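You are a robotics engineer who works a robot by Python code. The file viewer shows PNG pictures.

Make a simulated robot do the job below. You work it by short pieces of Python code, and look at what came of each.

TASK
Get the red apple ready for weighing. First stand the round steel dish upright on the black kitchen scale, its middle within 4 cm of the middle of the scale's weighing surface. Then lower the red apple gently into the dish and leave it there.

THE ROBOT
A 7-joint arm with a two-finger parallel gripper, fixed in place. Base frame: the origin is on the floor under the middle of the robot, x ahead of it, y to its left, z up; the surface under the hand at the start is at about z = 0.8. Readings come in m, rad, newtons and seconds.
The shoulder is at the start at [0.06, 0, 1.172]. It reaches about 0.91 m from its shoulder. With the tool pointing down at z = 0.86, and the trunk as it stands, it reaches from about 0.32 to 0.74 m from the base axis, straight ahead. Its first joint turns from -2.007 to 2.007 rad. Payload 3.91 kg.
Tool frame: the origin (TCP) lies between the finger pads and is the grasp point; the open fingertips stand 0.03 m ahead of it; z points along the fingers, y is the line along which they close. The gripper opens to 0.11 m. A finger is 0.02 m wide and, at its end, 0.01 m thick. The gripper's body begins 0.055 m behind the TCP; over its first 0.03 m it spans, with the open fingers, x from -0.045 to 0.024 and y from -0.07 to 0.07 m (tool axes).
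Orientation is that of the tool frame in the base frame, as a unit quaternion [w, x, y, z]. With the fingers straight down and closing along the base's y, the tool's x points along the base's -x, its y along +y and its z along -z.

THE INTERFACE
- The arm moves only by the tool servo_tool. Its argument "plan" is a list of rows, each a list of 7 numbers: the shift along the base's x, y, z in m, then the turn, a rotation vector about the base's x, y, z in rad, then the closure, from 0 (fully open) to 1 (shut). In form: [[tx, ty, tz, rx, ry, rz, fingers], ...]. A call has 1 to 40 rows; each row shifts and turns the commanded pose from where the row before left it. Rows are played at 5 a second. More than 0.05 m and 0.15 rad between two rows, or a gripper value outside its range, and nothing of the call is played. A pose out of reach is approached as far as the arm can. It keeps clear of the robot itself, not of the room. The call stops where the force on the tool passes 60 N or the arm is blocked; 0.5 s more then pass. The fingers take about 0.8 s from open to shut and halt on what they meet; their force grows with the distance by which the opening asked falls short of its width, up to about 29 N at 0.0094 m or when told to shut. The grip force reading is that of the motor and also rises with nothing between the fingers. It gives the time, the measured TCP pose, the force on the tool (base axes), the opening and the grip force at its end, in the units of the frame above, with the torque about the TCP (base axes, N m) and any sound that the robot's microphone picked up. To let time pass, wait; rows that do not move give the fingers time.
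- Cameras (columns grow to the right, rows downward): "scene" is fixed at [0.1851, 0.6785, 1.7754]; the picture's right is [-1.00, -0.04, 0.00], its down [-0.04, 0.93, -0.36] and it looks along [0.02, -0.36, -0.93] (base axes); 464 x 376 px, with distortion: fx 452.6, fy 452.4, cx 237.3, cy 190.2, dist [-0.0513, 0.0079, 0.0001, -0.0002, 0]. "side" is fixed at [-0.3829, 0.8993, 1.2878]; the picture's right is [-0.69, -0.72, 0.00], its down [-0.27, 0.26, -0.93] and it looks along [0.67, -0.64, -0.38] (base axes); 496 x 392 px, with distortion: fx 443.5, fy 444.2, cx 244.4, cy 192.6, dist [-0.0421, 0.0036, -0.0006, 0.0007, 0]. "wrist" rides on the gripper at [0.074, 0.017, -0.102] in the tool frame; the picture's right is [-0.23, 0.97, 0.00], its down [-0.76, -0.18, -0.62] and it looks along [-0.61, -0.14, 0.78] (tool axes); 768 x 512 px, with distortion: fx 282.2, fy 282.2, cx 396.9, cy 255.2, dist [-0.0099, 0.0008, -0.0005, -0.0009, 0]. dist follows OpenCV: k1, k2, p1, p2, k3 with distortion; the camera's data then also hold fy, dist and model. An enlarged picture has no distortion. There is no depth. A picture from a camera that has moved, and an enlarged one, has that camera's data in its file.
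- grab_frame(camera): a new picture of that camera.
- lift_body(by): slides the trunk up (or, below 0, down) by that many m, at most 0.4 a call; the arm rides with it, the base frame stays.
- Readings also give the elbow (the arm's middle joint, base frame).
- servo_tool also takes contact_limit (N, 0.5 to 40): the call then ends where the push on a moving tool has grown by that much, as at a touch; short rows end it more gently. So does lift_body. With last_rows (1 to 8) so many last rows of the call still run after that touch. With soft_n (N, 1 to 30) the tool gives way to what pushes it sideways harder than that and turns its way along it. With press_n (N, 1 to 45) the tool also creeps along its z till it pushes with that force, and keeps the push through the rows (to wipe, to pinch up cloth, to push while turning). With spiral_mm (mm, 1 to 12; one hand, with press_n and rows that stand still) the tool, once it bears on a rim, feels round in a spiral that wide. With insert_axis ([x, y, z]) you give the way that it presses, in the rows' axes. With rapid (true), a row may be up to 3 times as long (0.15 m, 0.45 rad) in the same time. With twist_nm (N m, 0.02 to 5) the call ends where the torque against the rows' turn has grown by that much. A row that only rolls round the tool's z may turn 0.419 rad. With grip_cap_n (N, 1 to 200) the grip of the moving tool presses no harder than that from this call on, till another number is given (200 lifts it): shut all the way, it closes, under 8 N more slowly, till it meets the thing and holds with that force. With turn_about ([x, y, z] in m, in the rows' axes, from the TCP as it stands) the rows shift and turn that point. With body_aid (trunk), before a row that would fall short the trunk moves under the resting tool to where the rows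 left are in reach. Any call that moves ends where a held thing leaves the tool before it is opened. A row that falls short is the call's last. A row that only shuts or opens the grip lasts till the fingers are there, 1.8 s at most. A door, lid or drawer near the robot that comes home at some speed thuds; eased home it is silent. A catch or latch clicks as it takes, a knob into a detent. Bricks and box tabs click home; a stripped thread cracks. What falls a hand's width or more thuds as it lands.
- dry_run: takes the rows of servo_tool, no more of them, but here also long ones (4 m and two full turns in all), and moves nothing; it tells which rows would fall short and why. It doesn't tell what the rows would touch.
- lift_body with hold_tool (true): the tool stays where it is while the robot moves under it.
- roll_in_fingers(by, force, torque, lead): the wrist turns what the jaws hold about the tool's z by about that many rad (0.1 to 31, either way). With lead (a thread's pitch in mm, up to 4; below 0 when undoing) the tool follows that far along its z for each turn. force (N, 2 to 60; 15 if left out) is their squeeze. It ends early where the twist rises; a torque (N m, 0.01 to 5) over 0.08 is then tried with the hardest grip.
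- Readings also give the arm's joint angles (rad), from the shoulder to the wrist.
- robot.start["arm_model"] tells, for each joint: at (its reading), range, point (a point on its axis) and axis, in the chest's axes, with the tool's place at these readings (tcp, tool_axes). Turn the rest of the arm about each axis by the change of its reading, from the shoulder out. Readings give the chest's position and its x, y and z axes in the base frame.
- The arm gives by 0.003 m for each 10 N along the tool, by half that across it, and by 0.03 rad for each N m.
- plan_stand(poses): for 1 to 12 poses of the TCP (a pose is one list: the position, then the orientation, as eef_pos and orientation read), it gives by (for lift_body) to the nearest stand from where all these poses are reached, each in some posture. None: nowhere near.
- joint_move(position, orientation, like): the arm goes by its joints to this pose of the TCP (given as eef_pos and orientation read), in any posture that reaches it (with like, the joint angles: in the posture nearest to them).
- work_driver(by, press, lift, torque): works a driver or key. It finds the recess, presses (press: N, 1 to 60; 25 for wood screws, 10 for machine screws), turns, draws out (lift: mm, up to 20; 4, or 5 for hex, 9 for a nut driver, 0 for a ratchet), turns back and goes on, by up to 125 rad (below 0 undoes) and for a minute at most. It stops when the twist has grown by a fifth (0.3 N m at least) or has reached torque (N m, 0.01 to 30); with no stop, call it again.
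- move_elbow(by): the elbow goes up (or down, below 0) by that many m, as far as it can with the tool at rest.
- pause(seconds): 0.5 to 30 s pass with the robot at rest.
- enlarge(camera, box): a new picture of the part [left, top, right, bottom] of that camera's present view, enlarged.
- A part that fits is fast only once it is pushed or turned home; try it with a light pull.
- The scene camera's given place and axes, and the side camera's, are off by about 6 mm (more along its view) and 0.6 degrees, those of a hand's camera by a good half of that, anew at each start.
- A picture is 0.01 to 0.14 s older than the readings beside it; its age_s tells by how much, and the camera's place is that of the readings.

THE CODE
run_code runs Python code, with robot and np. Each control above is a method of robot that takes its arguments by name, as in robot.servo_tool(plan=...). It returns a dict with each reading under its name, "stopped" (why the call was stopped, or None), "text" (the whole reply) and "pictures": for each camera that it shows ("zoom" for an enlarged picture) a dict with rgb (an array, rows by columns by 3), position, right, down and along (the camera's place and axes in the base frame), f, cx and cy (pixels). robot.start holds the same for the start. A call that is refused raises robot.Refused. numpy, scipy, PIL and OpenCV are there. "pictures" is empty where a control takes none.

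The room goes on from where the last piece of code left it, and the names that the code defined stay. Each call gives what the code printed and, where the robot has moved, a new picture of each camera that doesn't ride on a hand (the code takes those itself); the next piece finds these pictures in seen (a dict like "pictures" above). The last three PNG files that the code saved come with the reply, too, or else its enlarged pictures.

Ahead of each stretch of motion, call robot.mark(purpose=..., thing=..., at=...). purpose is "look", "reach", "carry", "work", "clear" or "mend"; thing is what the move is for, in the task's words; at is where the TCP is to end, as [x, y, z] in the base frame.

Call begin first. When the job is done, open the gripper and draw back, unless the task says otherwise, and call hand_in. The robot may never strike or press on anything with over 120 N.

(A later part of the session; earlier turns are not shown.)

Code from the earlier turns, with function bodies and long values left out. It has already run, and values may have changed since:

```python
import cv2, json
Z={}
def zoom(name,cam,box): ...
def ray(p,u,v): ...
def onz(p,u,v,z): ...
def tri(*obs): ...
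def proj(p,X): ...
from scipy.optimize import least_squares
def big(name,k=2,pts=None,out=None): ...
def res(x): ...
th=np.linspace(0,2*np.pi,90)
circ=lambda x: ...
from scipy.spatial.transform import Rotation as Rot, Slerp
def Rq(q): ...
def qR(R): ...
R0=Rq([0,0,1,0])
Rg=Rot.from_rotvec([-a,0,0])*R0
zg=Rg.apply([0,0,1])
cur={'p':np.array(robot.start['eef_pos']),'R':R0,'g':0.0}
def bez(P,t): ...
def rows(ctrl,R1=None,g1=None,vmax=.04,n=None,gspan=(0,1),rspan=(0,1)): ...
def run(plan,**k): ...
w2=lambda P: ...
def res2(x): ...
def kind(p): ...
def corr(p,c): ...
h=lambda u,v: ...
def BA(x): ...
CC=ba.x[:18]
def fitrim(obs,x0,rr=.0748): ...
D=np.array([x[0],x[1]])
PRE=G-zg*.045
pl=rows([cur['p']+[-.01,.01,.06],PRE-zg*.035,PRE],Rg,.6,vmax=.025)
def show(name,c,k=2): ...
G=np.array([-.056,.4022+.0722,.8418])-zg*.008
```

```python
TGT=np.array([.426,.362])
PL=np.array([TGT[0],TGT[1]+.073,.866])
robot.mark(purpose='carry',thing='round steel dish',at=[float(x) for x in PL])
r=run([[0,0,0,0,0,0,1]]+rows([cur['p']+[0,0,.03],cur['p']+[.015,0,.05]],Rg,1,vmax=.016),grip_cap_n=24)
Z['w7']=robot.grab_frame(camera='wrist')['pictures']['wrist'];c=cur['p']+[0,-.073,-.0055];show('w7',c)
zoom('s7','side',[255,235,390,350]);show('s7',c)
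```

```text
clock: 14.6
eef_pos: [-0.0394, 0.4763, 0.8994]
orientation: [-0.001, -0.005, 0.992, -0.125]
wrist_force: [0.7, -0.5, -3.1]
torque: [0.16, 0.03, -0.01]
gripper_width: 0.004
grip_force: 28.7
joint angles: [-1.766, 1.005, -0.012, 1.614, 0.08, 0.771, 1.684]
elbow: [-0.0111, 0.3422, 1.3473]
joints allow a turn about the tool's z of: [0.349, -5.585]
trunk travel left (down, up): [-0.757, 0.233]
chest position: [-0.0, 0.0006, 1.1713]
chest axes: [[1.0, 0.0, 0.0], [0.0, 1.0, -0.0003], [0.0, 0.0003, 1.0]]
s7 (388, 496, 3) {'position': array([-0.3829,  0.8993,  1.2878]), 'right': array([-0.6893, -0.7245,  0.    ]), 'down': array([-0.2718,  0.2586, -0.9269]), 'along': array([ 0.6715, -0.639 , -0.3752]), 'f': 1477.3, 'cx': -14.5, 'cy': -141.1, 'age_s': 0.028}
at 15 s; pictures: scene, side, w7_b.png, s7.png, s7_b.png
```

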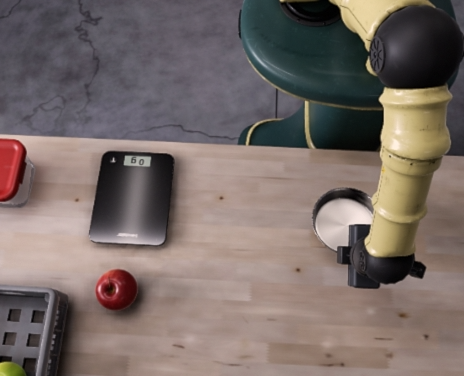

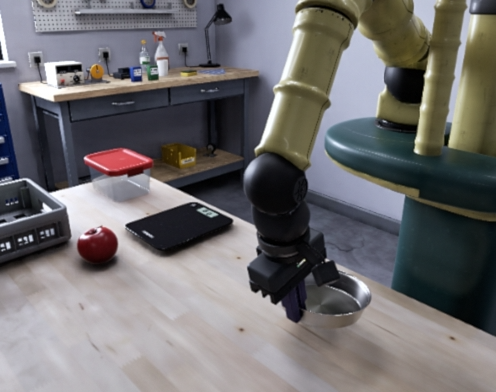

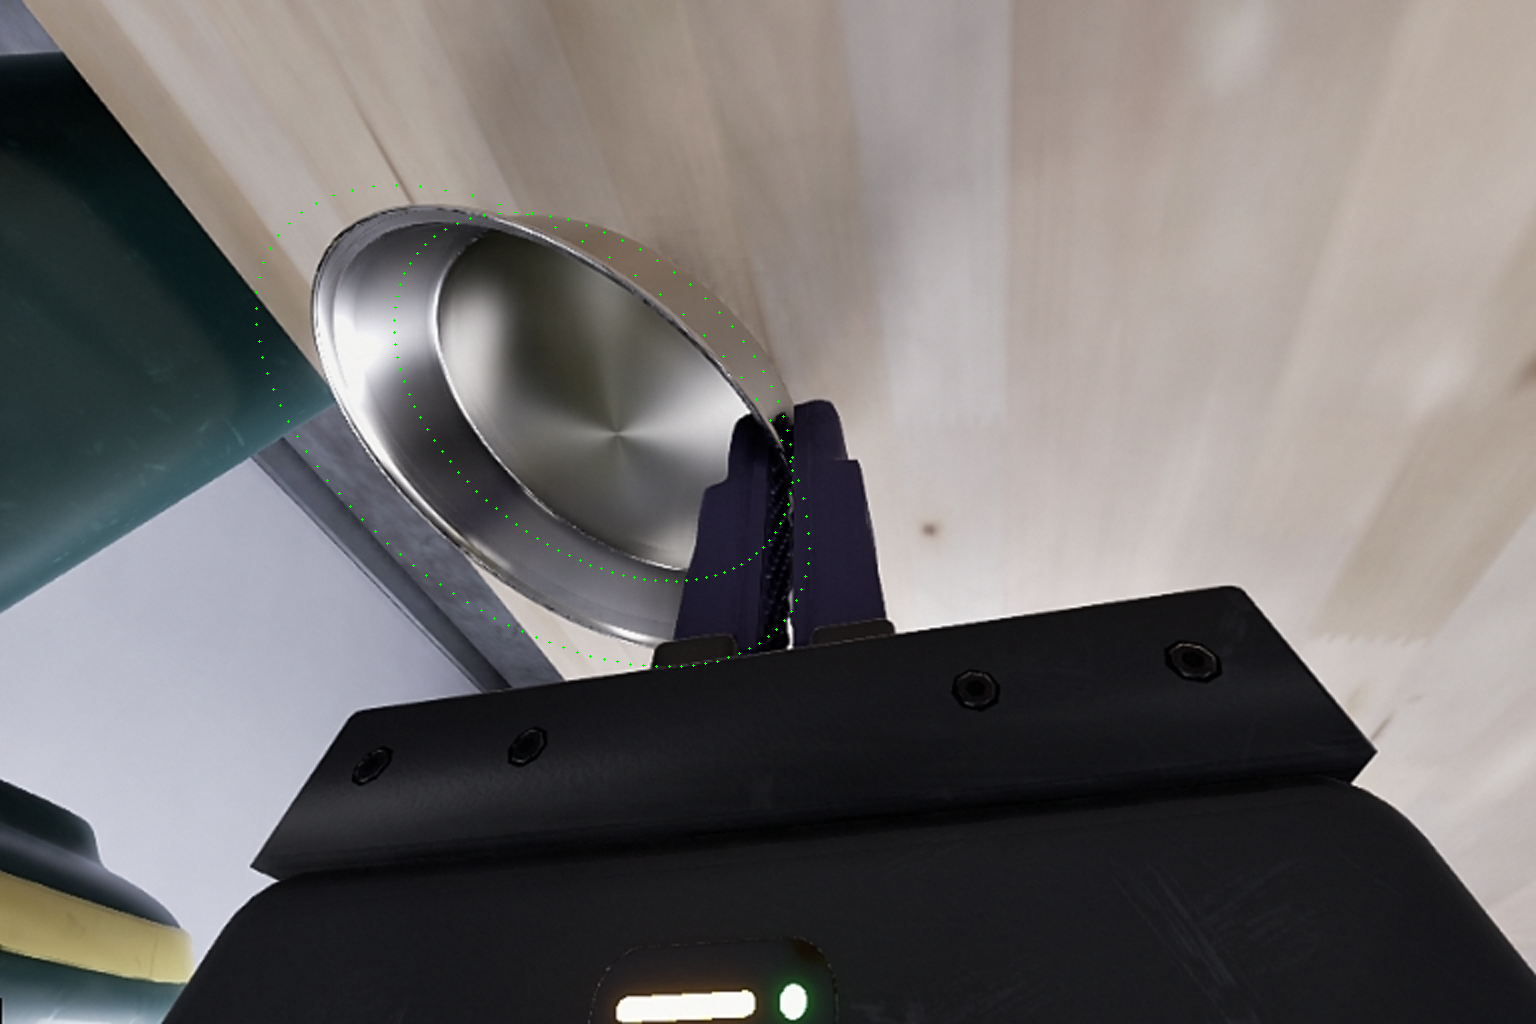

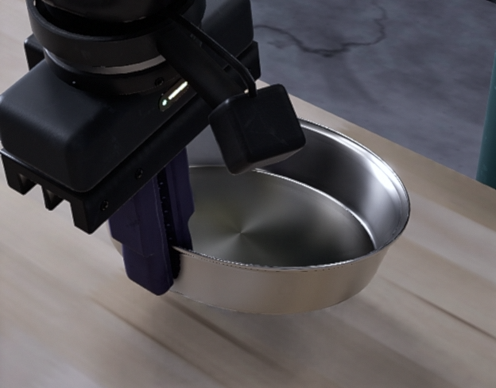

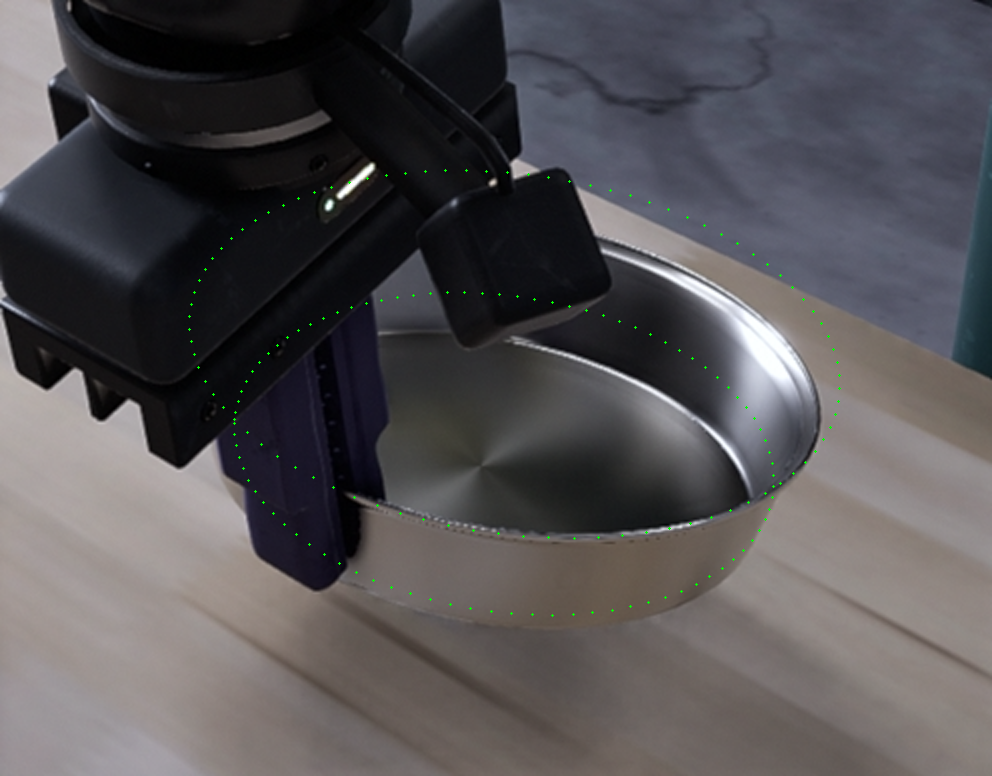

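```python
x=fitrim({'w7':[h(*q) for q in [(311,315),(425,204),(340,232),(350,425),(450,541),(550,611),(640,645),(600,262),(700,342)]],'s7':[h(*q) for q in [(821,420),(570,542),(400,512),(620,242),(740,300),(750,506)]]},c)
print(tri((corr(Z['w7'],CC),*h(617,434)),(corr(Z['s7'],CC),*h(482,466))))
n=np.array([x[3],x[4],1]);n/=np.linalg.norm(n);print(n,np.degrees(np.arccos(n[2])),x[:3]-n*.0294)
c_t=cur['R'].inv().apply(x[:3]-cur['p']);n_t=cur['R'].inv().apply(n);print(c_t,n_t)
ax=np.cross(n,[0,0,1]);Rl=Rot.from_rotvec(ax/np.linalg.norm(ax)*np.arccos(n[2]))*cur['R']
PL=np.array([*TGT,.8202+.0405])-Rl.apply(c_t);print(PL,Rl.apply([0,0,1]))
for y in(-.07,.07):print(PL+Rl.apply([0,y,.055]))
HOV=PL+[0,0,.022]
pl=rows([cur['p']+[.1,0,.06],HOV+[-.03,0,.085],HOV],Rl,1,vmax=.04,rspan=(0,.6))
print(len(pl),robot.dry_run(plan=pl+[[0,0,-.03,0,0,0,1]])['text'])
print((cur['p']+np.cumsum(np.array(pl)[:,:3],0)).round(3))
```

```text
[-0.035   0.4014  0.8845  0.0131 -0.0893] [ 0.0001 -0.0001 -0.0001 -0.0001 -0.0009  0.0003  0.0001  0.0002  0.0002
  0.0001  0.0007 -0.0004  0.0005  0.0005 -0.0006]
(array([-0.0366,  0.4066,  0.8574]), [0.0005, 0.0005])
[ 0.01305565 -0.08891229  0.99595389] 5.155881179320055 [-0.03539026  0.40400308  0.85521023]
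[-0.00371698 -0.06891199  0.0330234 ] [-0.00897311 -0.33331837 -0.94277163]
[0.42145573 0.43793726 0.86883054] [ 0.01176909 -0.33323136 -0.94277163]
[0.42254893 0.35361404 0.84031039]
[0.42165712 0.48560503 0.79364582]
19 every row is in reach
[[-0.036  0.476  0.901]
 [-0.026  0.476  0.906]
 [-0.01   0.476  0.913]
 [ 0.012  0.474  0.921]
 [ 0.038  0.473  0.928]
 [ 0.069  0.47   0.935]
 [ 0.103  0.468  0.941]
 [ 0.14   0.464  0.945]
 [ 0.177  0.461  0.948]
 [ 0.216  0.457  0.949]
 [ 0.253  0.454  0.949]
 [ 0.29   0.45   0.947]
 [ 0.324  0.447  0.942]
 [ 0.355  0.444  0.935]
 [ 0.381  0.441  0.926]
 [ 0.401  0.439  0.916]
 [ 0.414  0.438  0.904]
 [ 0.42   0.438  0.894]
 [ 0.421  0.438  0.891]]
at 15 s; pictures: scene, side
```

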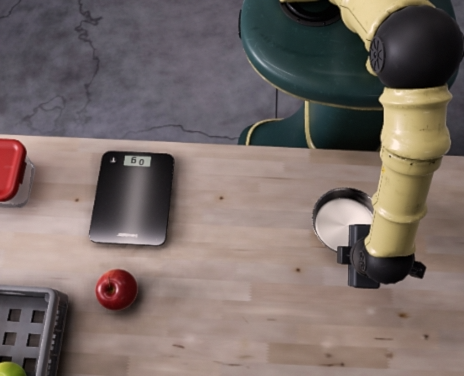

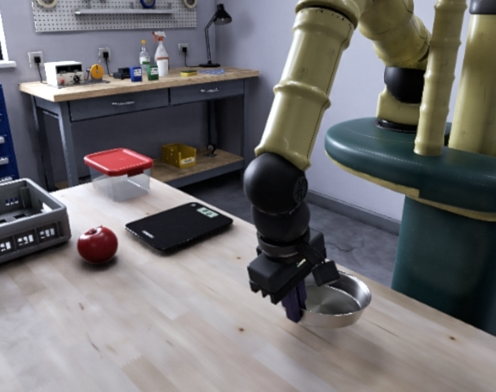

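```python
robot.mark(purpose='carry',thing='round steel dish',at=[float(x) for x in PL])
r=run(pl)
c=cur['p']+cur['R'].apply(c_t);print(c,cur['R'].apply(n_t))
Z['w8']=robot.grab_frame(camera='wrist')['pictures']['wrist'];show('w8',c)
zoom('s8','side',[70,140,250,275]);show('s8',c)
```

```text
clock: 19.3
eef_pos: [0.4205, 0.4371, 0.8901]
orientation: [0.006, -0.003, 0.985, -0.17]
wrist_force: [1.3, -1.0, -2.6]
torque: [0.26, 0.01, 0.03]
gripper_width: 0.004
grip_force: 29.2
joint angles: [-1.021, 1.199, -0.129, 1.168, -0.098, 1.054, 1.012]
elbow: [0.2607, 0.3185, 1.28]
joints allow a turn about the tool's z of: [2.618, -4.538]
trunk travel left (down, up): [-0.757, 0.233]
chest position: [0.0003, 0.0006, 1.1713]
chest axes: [[1.0, 0.0, -0.0003], [0.0, 1.0, -0.0002], [0.0003, 0.0002, 1.0]]
[0.42490793 0.36113771 0.88212977] [-0.00185193  0.00200336  0.99999628]
s8 (388, 496, 3) {'position': array([-0.3829,  0.8993,  1.2878]), 'right': array([-0.6893, -0.7245,  0.    ]), 'down': array([-0.2718,  0.2586, -0.9269]), 'along': array([ 0.6715, -0.639 , -0.3752]), 'f': 1211.3, 'cx': 480.6, 'cy': 152.7, 'age_s': 0.025}
at 19 s; pictures: scene, side, w8_b.png, s8.png, s8_b.png
```

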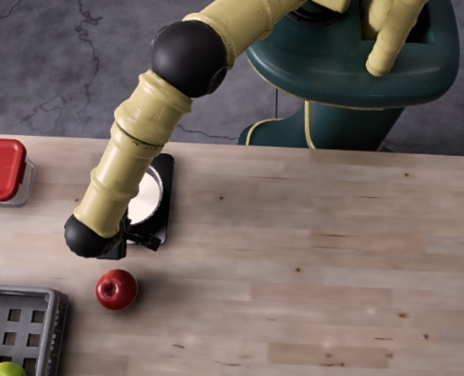

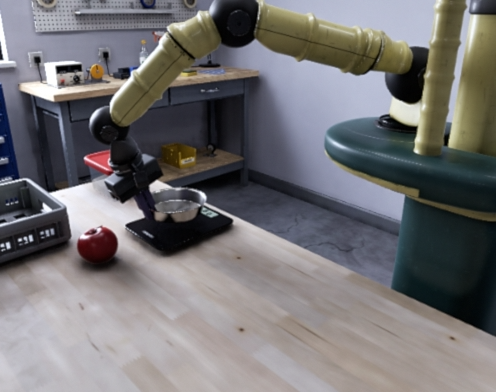

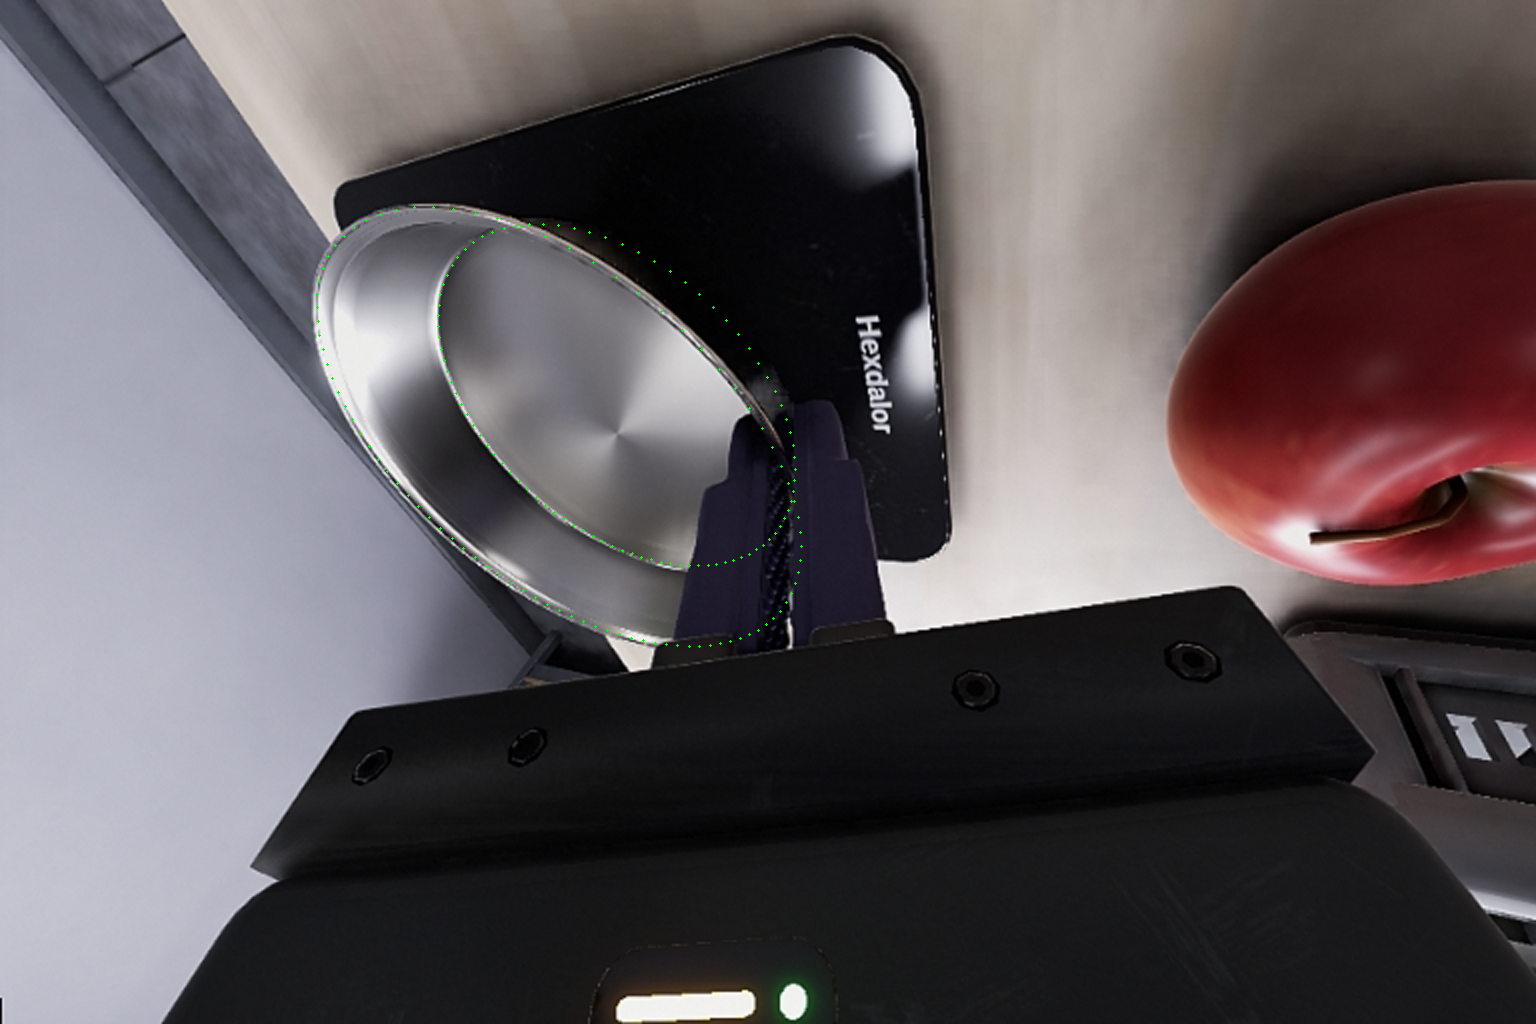

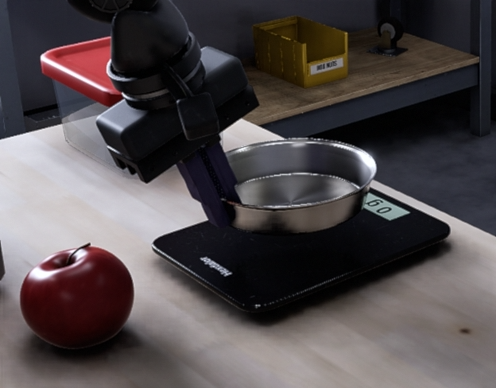

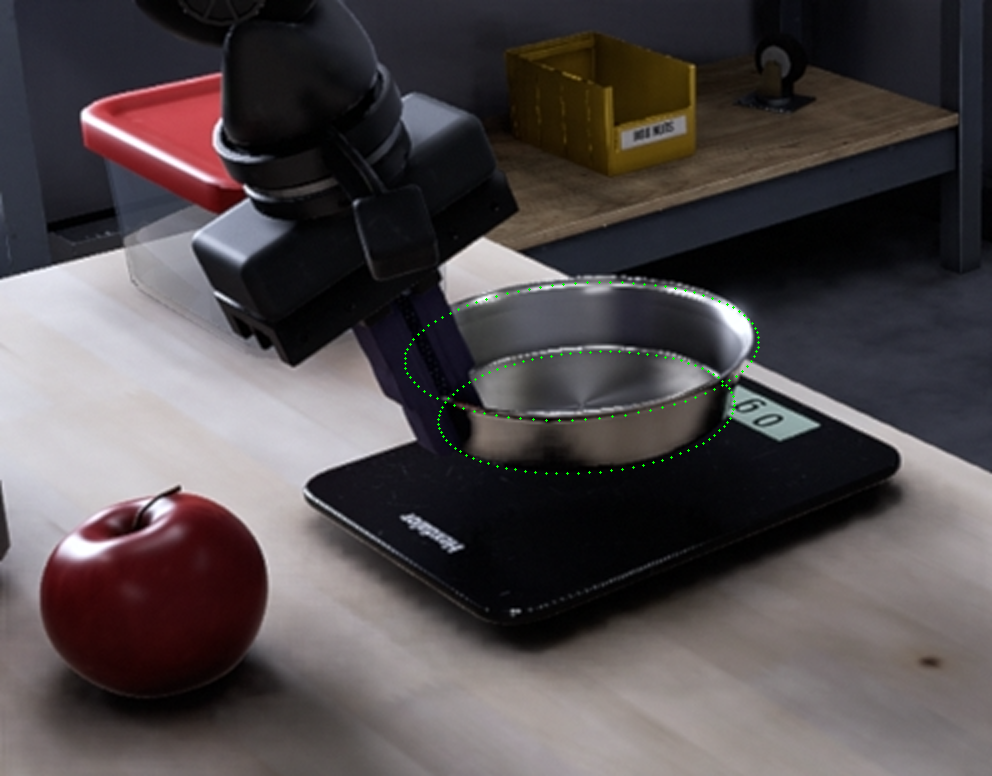

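```python
print(onz(corr(Z['w8'],CC),*h(874,374),.8202),tri((corr(Z['w8'],CC),*h(874,374)),(corr(Z['s8'],CC),*h(432,533)),(corr(Z['scale_sc'],CC),215,314)))
r=run([[0,0,-.004,0,0,0,1]]*4+[[0,0,-.0015,0,0,0,1]]*10,contact_limit=2.5)
zoom('s9','side',[115,170,245,270])
```

```text
[0.42620153 0.44144121 0.8202    ] (array([0.4262, 0.4412, 0.8204]), [0.0003, 0.0004, 0.0002])
clock: 22.2
eef_pos: [0.421, 0.4379, 0.8664]
orientation: [0.006, -0.002, 0.985, -0.172]
wrist_force: [-1.0, -0.3, -1.7]
torque: [0.18, 0.0, -0.07]
gripper_width: 0.004
grip_force: 29.3
joint angles: [-1.021, 1.251, -0.129, 1.138, -0.096, 1.035, 1.019]
elbow: [0.2602, 0.3208, 1.2554]
joints allow a turn about the tool's z of: [2.443, -4.538]
trunk travel left (down, up): [-0.757, 0.233]
chest position: [0.0002, 0.0005, 1.1713]
chest axes: [[1.0, 0.0, -0.0002], [0.0, 1.0, -0.0002], [0.0002, 0.0002, 1.0]]
stopped in row 12: the force on the tool changed by as much as was asked; the commanded pose now lies on the row's line, as far along as the tool got
s9 (388, 496, 3) {'position': array([-0.3829,  0.8993,  1.2878]), 'right': array([-0.6893, -0.7245,  0.    ]), 'down': array([-0.2718,  0.2586, -0.9269]), 'along': array([ 0.6715, -0.639 , -0.3752]), 'f': 1682.7, 'cx': 493.7, 'cy': 89.3, 'age_s': 0.049}
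at 22 s; pictures: scene, side, s9.png
```

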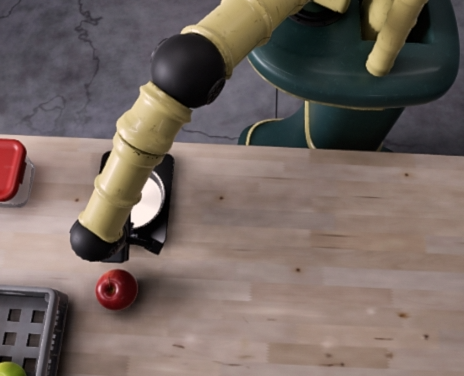

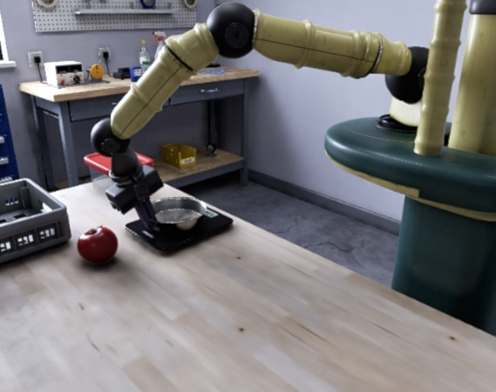

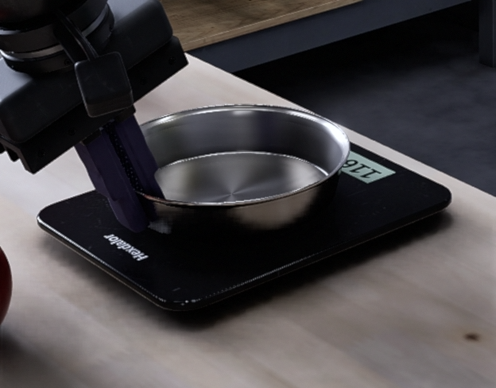

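```python
def sil(name,seed):
    im=Z[name]['rgb'].astype(float);m=((im[...,0]>1.45*im[...,1]+6)).astype(np.uint8)
    m=cv2.morphologyEx(m,cv2.MORPH_OPEN,np.ones((5,5),np.uint8))
    k,l=cv2.connectedComponents(m);m=(l==l[seed[1],seed[0]]).astype(np.uint8)
    cs,_=cv2.findContours(m,cv2.RETR_EXTERNAL,cv2.CHAIN_APPROX_NONE)
    H=cv2.convexHull(max(cs,key=len))[:,0].astype(float)
    return H[(H[:,0]<im.shape[1]-3)&(H[:,0]>2)]
SI={'apple_sc':sil('apple_sc',(290,190)),'apple_si':sil('apple_si',(280,180)),'apple_w':sil('apple_w',(350,200)),'w8':sil('w8',(660,180))}
def ell(x):
    r=[];L=np.array([[x[3],x[6],x[7]],[x[6],x[4],x[8]],[x[7],x[8],x[5]]]);Li=np.linalg.inv(L)
    for n,P in SI.items():
        for o,d in RY[n]:
            o2=Li@(o-x[:3]);d2=Li@d;d2/=np.linalg.norm(d2);r.append((np.linalg.norm(o2-d2*(o2@d2))-1)*.04)
    return r
RY={n:[ray(corr(Z[n],CC),u,v) for u,v in P] for n,P in SI.items()}
e=least_squares(ell,[.428,.561,.837,.042,.042,.036,0,0,0],loss='soft_l1',f_scale=.001);x=e.x
L=np.array([[x[3],x[6],x[7]],[x[6],x[4],x[8]],[x[7],x[8],x[5]]]);A=x[:3].copy()
print(A,np.linalg.eigh(L),np.std(e.fun))
for d in range(0,180,15):
    u=np.array([np.cos(np.radians(d)),np.sin(np.radians(d)),0]);s=L@L@u/np.linalg.norm(L@u);print(d,round(2*np.linalg.norm(L@u),4),s.round(4))
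print('half height',np.linalg.norm(L[2]))
for n in ('apple_sc','apple_si','w8'):big(n,2 if n!='w8' else 1,SI[n])
```

```text
[0.42877507 0.56021635 0.83721802] EighResult(eigenvalues=array([0.0383622 , 0.04112594, 0.04221145]), eigenvectors=array([[-0.12033563,  0.02616992,  0.99238827],
       [-0.065462  , -0.99768592,  0.01837179],
       [-0.99057259,  0.06275294, -0.1217703 ]])) 0.00039676452319517086
0 0.0843 [ 0.0422 -0.     -0.0009]
15 0.0842 [ 0.0408  0.0104 -0.0009]
30 0.0838 [ 0.0367  0.0202 -0.0009]
45 0.0833 [ 0.0302  0.0287 -0.0009]
60 0.0828 [ 0.0215  0.0354 -0.0008]
75 0.0824 [ 0.0112  0.0396 -0.0006]
90 0.0822 [-0.      0.0411 -0.0004]
105 0.0824 [-0.0112  0.0396 -0.0001]
120 0.0828 [-0.0215  0.0354  0.0001]
135 0.0833 [-0.0302  0.0287  0.0004]
150 0.0838 [-0.0367  0.0202  0.0006]
165 0.0842 [-0.0408  0.0104  0.0008]
half height 0.03843334502077652
at 22 s; pictures: apple_sc_b.png, apple_si_b.png, w8_b.png
```

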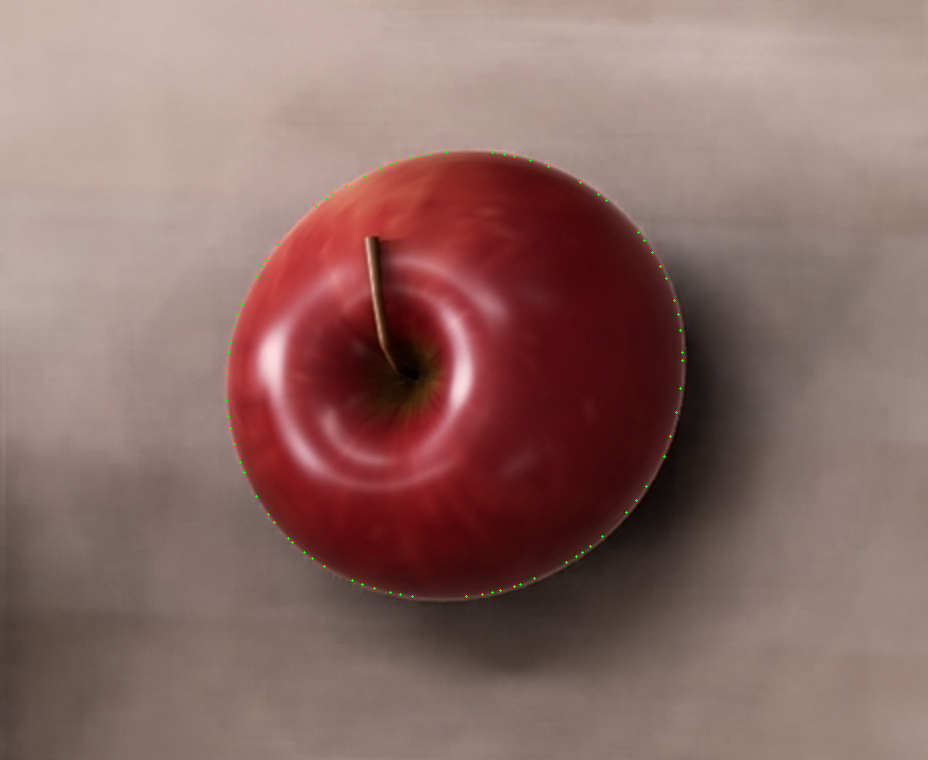

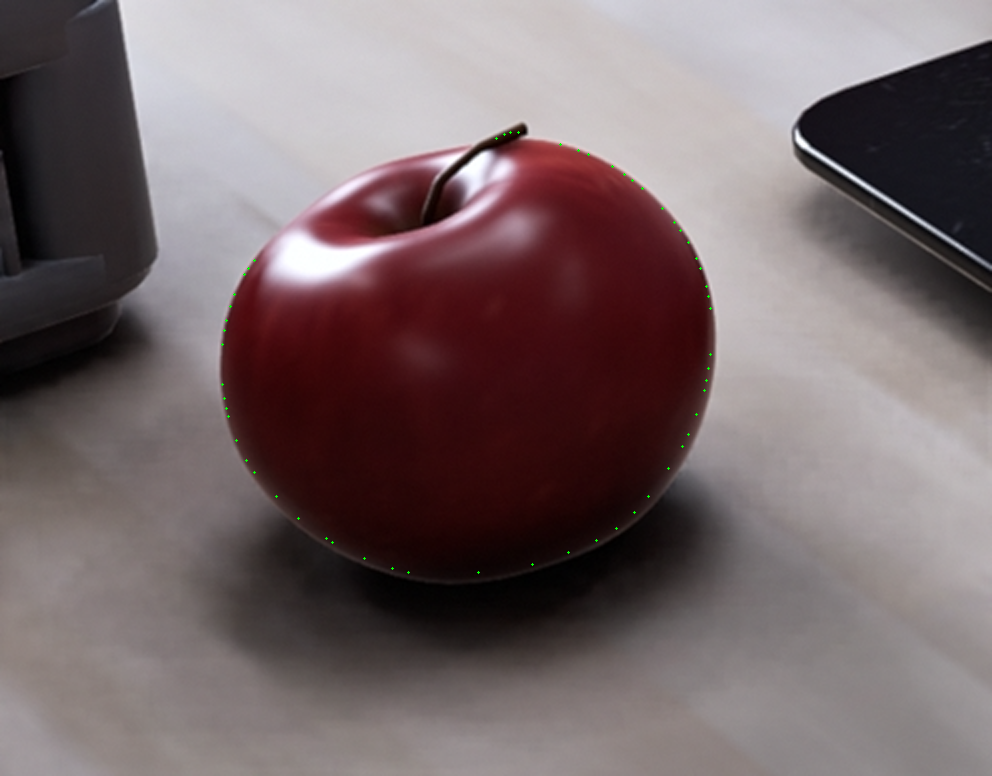

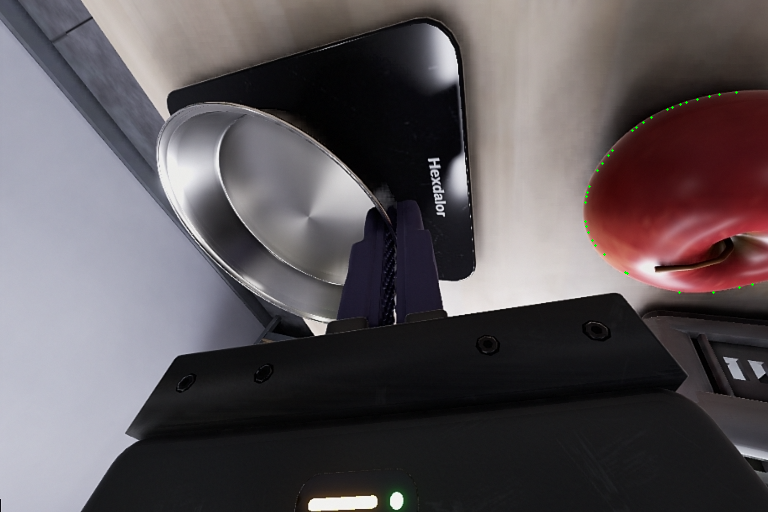

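```python
GA=np.array([A[0],A[1],.847]);PA=GA+[0,0,.078]
zt=cur['R'].apply([0,0,1])
pl=rows([cur['p']-zt*.09,PA+[0,-.03,.06],PA],R0,0,vmax=.028,gspan=(.25,.85),rspan=(.2,1))
for q in pl:q[6]*=.76
pl=[[0,0,0,0,0,0,.76]]+pl
print(len(pl),robot.dry_run(plan=pl+[[0,0,-.039,0,0,0,0]]*2+[[0,0,.09,0,0,0,0],[0,-.2,0,0,0,0,0]])['text'])
print(robot.plan_stand(poses=[[*map(float,GA),0,0,1,0],[*map(float,GA+[.005,.008,-.005]),0,0,1,0]])['text'])
p=cur['p'].copy();R=cur['R']
for q in pl:
    p=p+q[:3];R=Rot.from_rotvec(q[3:6])*R;w=.055*(1-q[6])
    print(p.round(3),round(q[6],2),(p+R.apply([0,-w,.03])).round(3),(p+R.apply([0,w+.01,.03])).round(3))
```

```text
11 every row is in reach
by: None
[0.421 0.438 0.866] 0.76 [0.421 0.415 0.843] [0.421 0.45  0.83 ]
[0.421 0.44  0.871] 0.76 [0.421 0.417 0.847] [0.421 0.451 0.835]
[0.421 0.445 0.884] 0.76 [0.421 0.422 0.86 ] [0.421 0.457 0.848]
[0.421 0.454 0.902] 0.76 [0.422 0.432 0.878] [0.421 0.466 0.866]
[0.422 0.468 0.922] 0.63 [0.422 0.44  0.899] [0.422 0.489 0.885]
[0.423 0.486 0.942] 0.44 [0.424 0.45  0.919] [0.423 0.52  0.904]
[0.425 0.51  0.954] 0.26 [0.426 0.465 0.931] [0.426 0.556 0.917]
[0.427 0.534 0.953] 0.08 [0.428 0.481 0.927] [0.428 0.591 0.917]
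[0.429 0.55  0.941] 0.0 [0.429 0.494 0.913] [0.429 0.614 0.908]
[0.429 0.558 0.929] 0.0 [0.429 0.502 0.9  ] [0.429 0.622 0.899]
[0.429 0.56  0.925] 0.0 [0.429 0.505 0.895] [0.429 0.625 0.895]
at 22 s; pictures: scene, side
```

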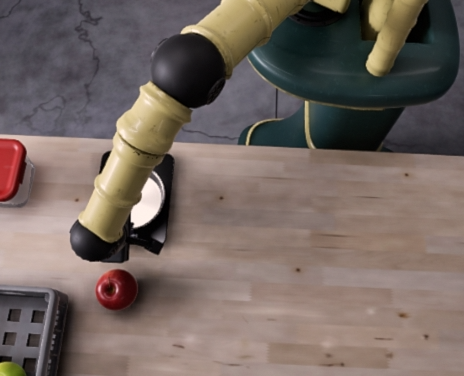

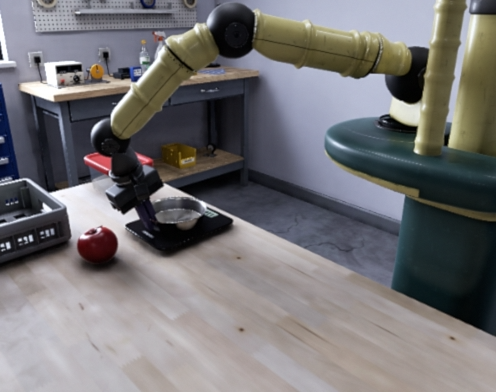

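```python
for off in ([0,0,0],[.005,.008,0],[.01,.016,0],[.02,.03,0]):
    print(off,robot.dry_run(plan=pl+[[0,0,-.039,0,0,0,0]]*2+[[*off,0,0,0,0]])['text'],'|',robot.plan_stand(poses=[[*map(float,GA+off),0,0,1,0]])['text'])
```

```text
[0, 0, 0] every row is in reach | by: None
[0.005, 0.008, 0] every row is in reach | by: None
[0.01, 0.016, 0] every row is in reach | by: None
[0.02, 0.03, 0] would fall short: row 14 (row 14: the arm is stretched; short by 0.01 m and 0.0 rad; no clear posture reaches the last pose from here; it does with the tool turned by [0.524, 0.0, 0.0] rad about the base axes; with body_aid the robot looks for a place from which the rows are in reach) | by: None
at 22 s; pictures: scene, side
```

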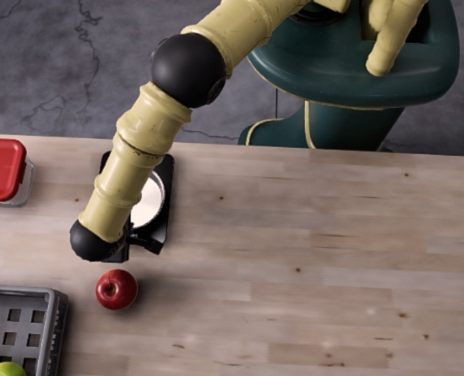

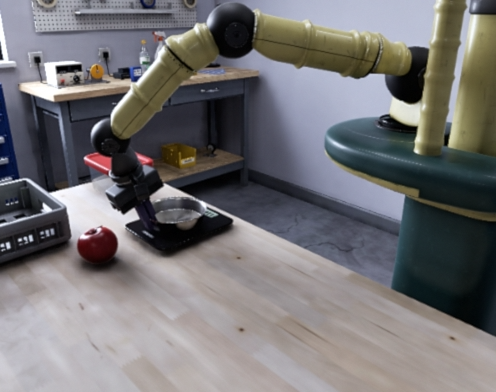

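```python
OUT=cur['p']-zt*.04
robot.mark(purpose='clear',thing='round steel dish',at=[float(x) for x in OUT])
cur['g']=.76
r=run([[0,0,0,0,0,0,.76]]+rows([OUT],vmax=.02))
assert r['gripper_width']>.02 and not r['stopped']
robot.mark(purpose='reach',thing='red apple',at=[float(x) for x in GA])
r=run(rows([cur['p']-zt*.045,PA+[0,-.025,.045],PA],R0,0,vmax=.028,gspan=(0,.75)))
Z['w10']=robot.grab_frame(camera='wrist')['pictures']['wrist']
def outline(p,A):
    o=np.linalg.solve(L,p['position']-A);d=np.linalg.norm(o);u=o/d;a=np.cross(u,[1,0,0]);a/=np.linalg.norm(a);b=np.cross(u,a)
    P=u/d+np.sqrt(1-1/d**2)*(np.outer(np.cos(th),a)+np.outer(np.sin(th),b));return proj(p,A+P@L.T)
big('w10',2,outline(corr(Z['w10'],CC),A))
zoom('s10','side',[60,150,250,285])
```

```text
clock: 23.7
eef_pos: [0.4207, 0.4522, 0.9034]
orientation: [0.006, -0.002, 0.985, -0.172]
wrist_force: [0.2, -0.5, 0.1]
torque: [-0.02, -0.02, 0.01]
gripper_width: 0.0258
grip_force: 0.0
joint angles: [-1.03, 1.204, -0.129, 1.107, -0.093, 1.115, 1.016]
elbow: [0.2593, 0.3194, 1.2762]
joints allow a turn about the tool's z of: [2.443, -4.538]
trunk travel left (down, up): [-0.757, 0.233]
chest position: [0.0002, 0.0004, 1.1713]
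chest axes: [[1.0, 0.0, -0.0001], [0.0, 1.0, -0.0001], [0.0001, 0.0001, 1.0]]
clock: 25.8
eef_pos: [0.4277, 0.5582, 0.9255]
orientation: [0.001, -0.002, 1.0, -0.001]
wrist_force: [-0.8, 1.2, -1.0]
torque: [0.0, 0.02, 0.01]
gripper_width: 0.1101
grip_force: 0.0
joint angles: [-0.995, 1.255, -0.016, 0.85, 0.014, 1.035, 0.979]
elbow: [0.268, 0.3178, 1.2575]
joints allow a turn about the tool's z of: [2.269, -4.363]
trunk travel left (down, up): [-0.757, 0.233]
chest position: [0.0001, 0.0004, 1.1713]
chest axes: [[1.0, 0.0, -0.0001], [0.0, 1.0, -0.0001], [0.0001, 0.0001, 1.0]]
s10 (388, 496, 3) {'position': array([-0.3829,  0.8993,  1.2878]), 'right': array([-0.6893, -0.7245,  0.    ]), 'down': array([-0.2718,  0.2586, -0.9269]), 'along': array([ 0.6715, -0.639 , -0.3752]), 'f': 1146.2, 'cx': 481.5, 'cy': 128.7, 'age_s': 0.034}
at 26 s; pictures: scene, side, w10_b.png, s10.png
```

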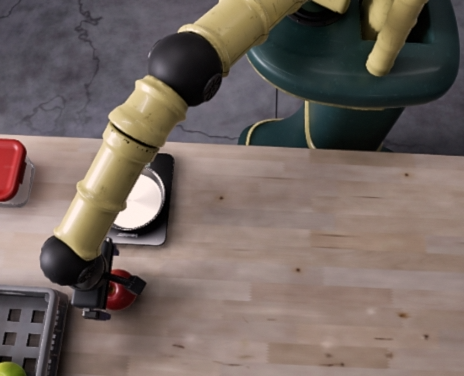

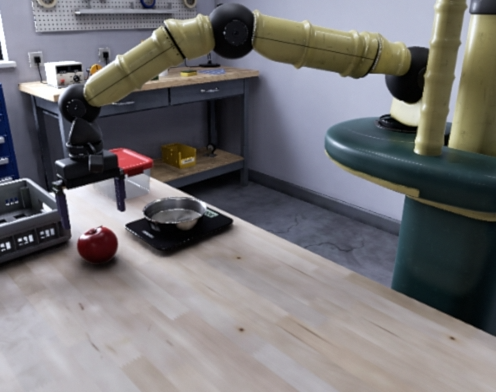

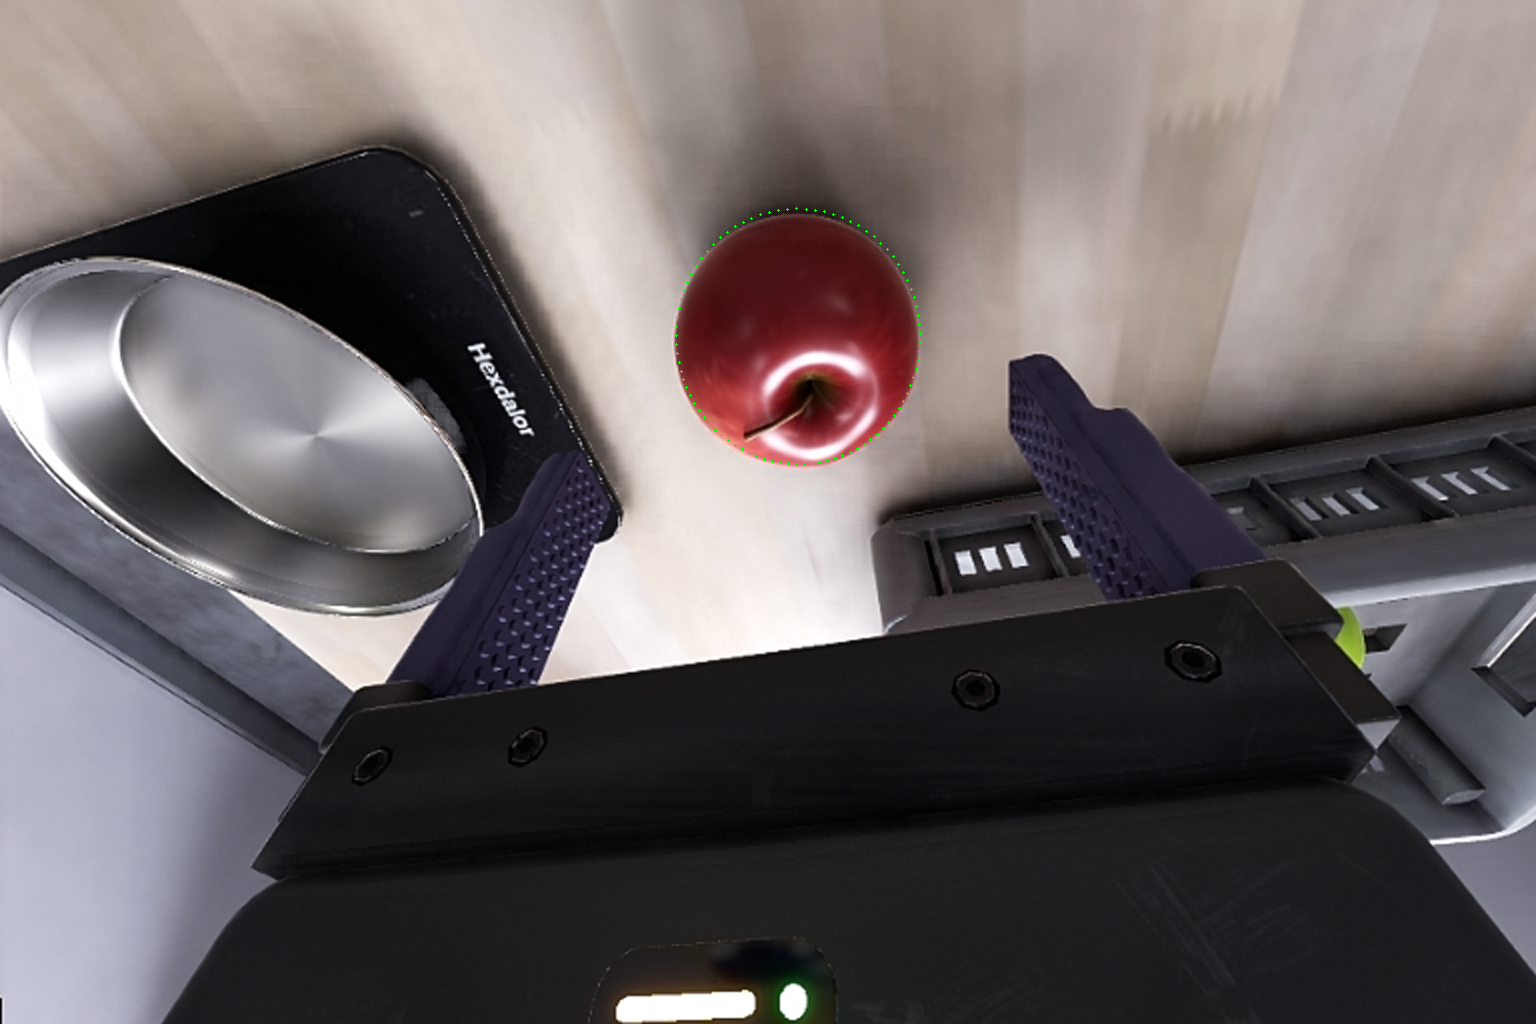

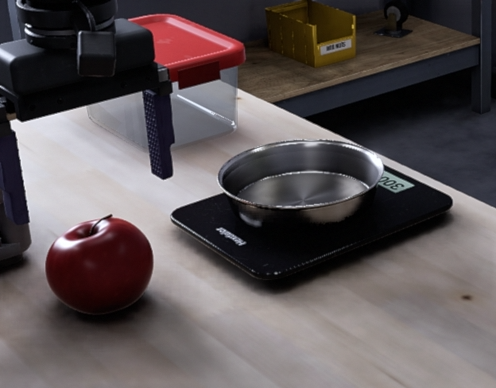

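```python
xd=fitrim({'w10':[h(*q) for q in [(110,256),(250,288),(400,385),(483,520),(360,616),(200,577),(50,470)]],'s10':[(217,180),(384,166),(305,139),(295,210)]},[.425,.362,.86])
print(onz(corr(Z['w10'],CC),*h(319,436),xd[2]-.029))
GA=np.array([.4295,.5602,.847])
robot.mark(purpose='reach',thing='red apple',at=[float(x) for x in GA])
r=run(rows([GA-[.0005,.001,0]],R0,0,vmax=.02))
Z['w11']=robot.grab_frame(camera='wrist')['pictures']['wrist'];big('w11',2,outline(corr(Z['w11'],CC),A))
```

```text
[ 0.4246  0.3633  0.8589 -0.0143  0.0118] [ 0.0003 -0.0005 -0.0012  0.0004 -0.0006 -0.0003  0.0003  0.0009  0.0001
  0.0003  0.0006]
[0.42513544 0.36414456 0.82988658]
clock: 27.5
eef_pos: [0.4295, 0.5624, 0.8462]
orientation: [0.0, 0.001, 1.0, 0.003]
wrist_force: [1.1, 0.4, -0.2]
torque: [-0.01, 0.02, 0.0]
gripper_width: 0.1101
grip_force: 0.0
joint angles: [-0.993, 1.424, -0.016, 0.726, 0.019, 0.986, 0.983]
elbow: [0.2726, 0.3261, 1.1919]
joints allow a turn about the tool's z of: [2.269, -4.363]
trunk travel left (down, up): [-0.757, 0.233]
chest position: [0.0002, 0.0005, 1.1713]
chest axes: [[1.0, 0.0, -0.0001], [0.0, 1.0, -0.0002], [0.0001, 0.0002, 1.0]]
at 27 s; pictures: scene, side, w11_b.png
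```

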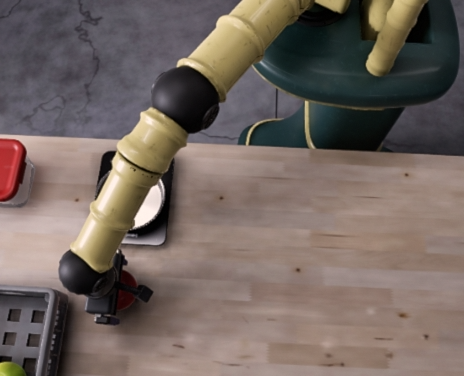

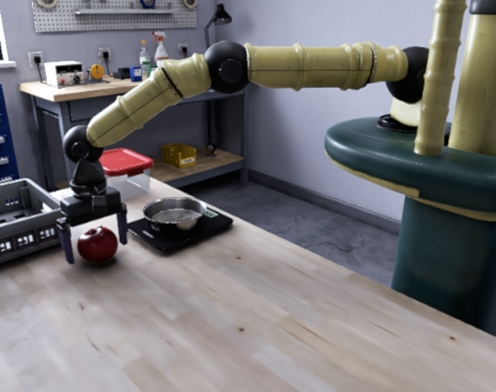

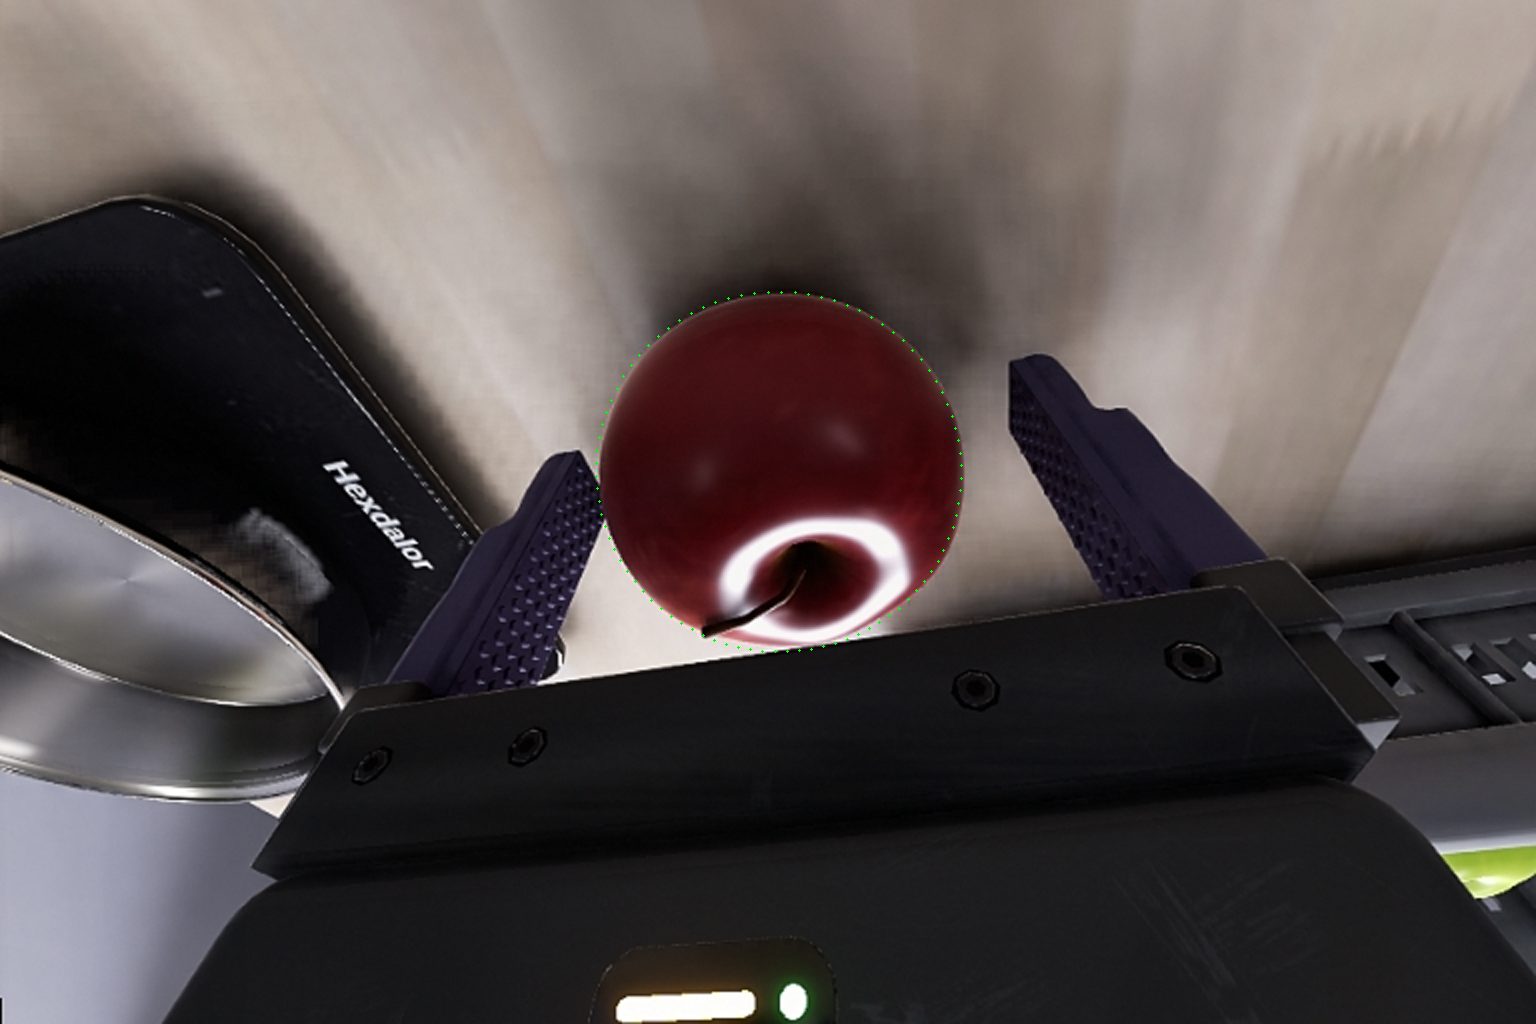

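```python
r=run([[0,0,0,0,0,0,1]],grip_cap_n=14)
Z['w12']=robot.grab_frame(camera='wrist')['pictures']['wrist'];big('w12',1,outline(corr(Z['w12'],CC),A))
zg0=cur['p'][2]
PLA=np.array([.425,.3635,zg0+(.830-.802)]);HA=PLA+[0,0,.014]
pl=rows([cur['p']+[0,0,.13],HA+[0,.0,.10],HA],R0,1,vmax=.028)
print((cur['p']+np.cumsum(np.array(pl)[:,:3],0)).round(3))
```

```text
clock: 29.6
eef_pos: [0.4297, 0.562, 0.8464]
orientation: [0.0, 0.002, 1.0, 0.002]
wrist_force: [-1.4, -0.2, 1.1]
mean force: [-0.13, -0.23, 0.39]
torque: [0.04, 0.01, -0.02]
gripper_width: 0.0812
grip_force: 12.0
joint angles: [-0.993, 1.426, -0.016, 0.724, 0.019, 0.99, 0.983]
elbow: [0.2726, 0.3261, 1.1919]
joints allow a turn about the tool's z of: [2.269, -4.363]
trunk travel left (down, up): [-0.757, 0.233]
chest position: [0.0001, 0.0004, 1.1713]
chest axes: [[1.0, 0.0, -0.0001], [0.0, 1.0, -0.0001], [0.0001, 0.0001, 1.0]]
[[0.43  0.562 0.85 ]
 [0.43  0.561 0.859]
 [0.43  0.559 0.873]
 [0.429 0.553 0.891]
 [0.429 0.541 0.911]
 [0.429 0.524 0.928]
 [0.428 0.501 0.942]
 [0.428 0.475 0.951]
 [0.427 0.448 0.955]
 [0.426 0.421 0.952]
 [0.426 0.397 0.944]
 [0.425 0.38  0.931]
 [0.425 0.369 0.915]
 [0.425 0.365 0.901]
 [0.425 0.364 0.892]
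 [0.425 0.364 0.888]]
at 30 s; pictures: scene, side, w12_b.png
```

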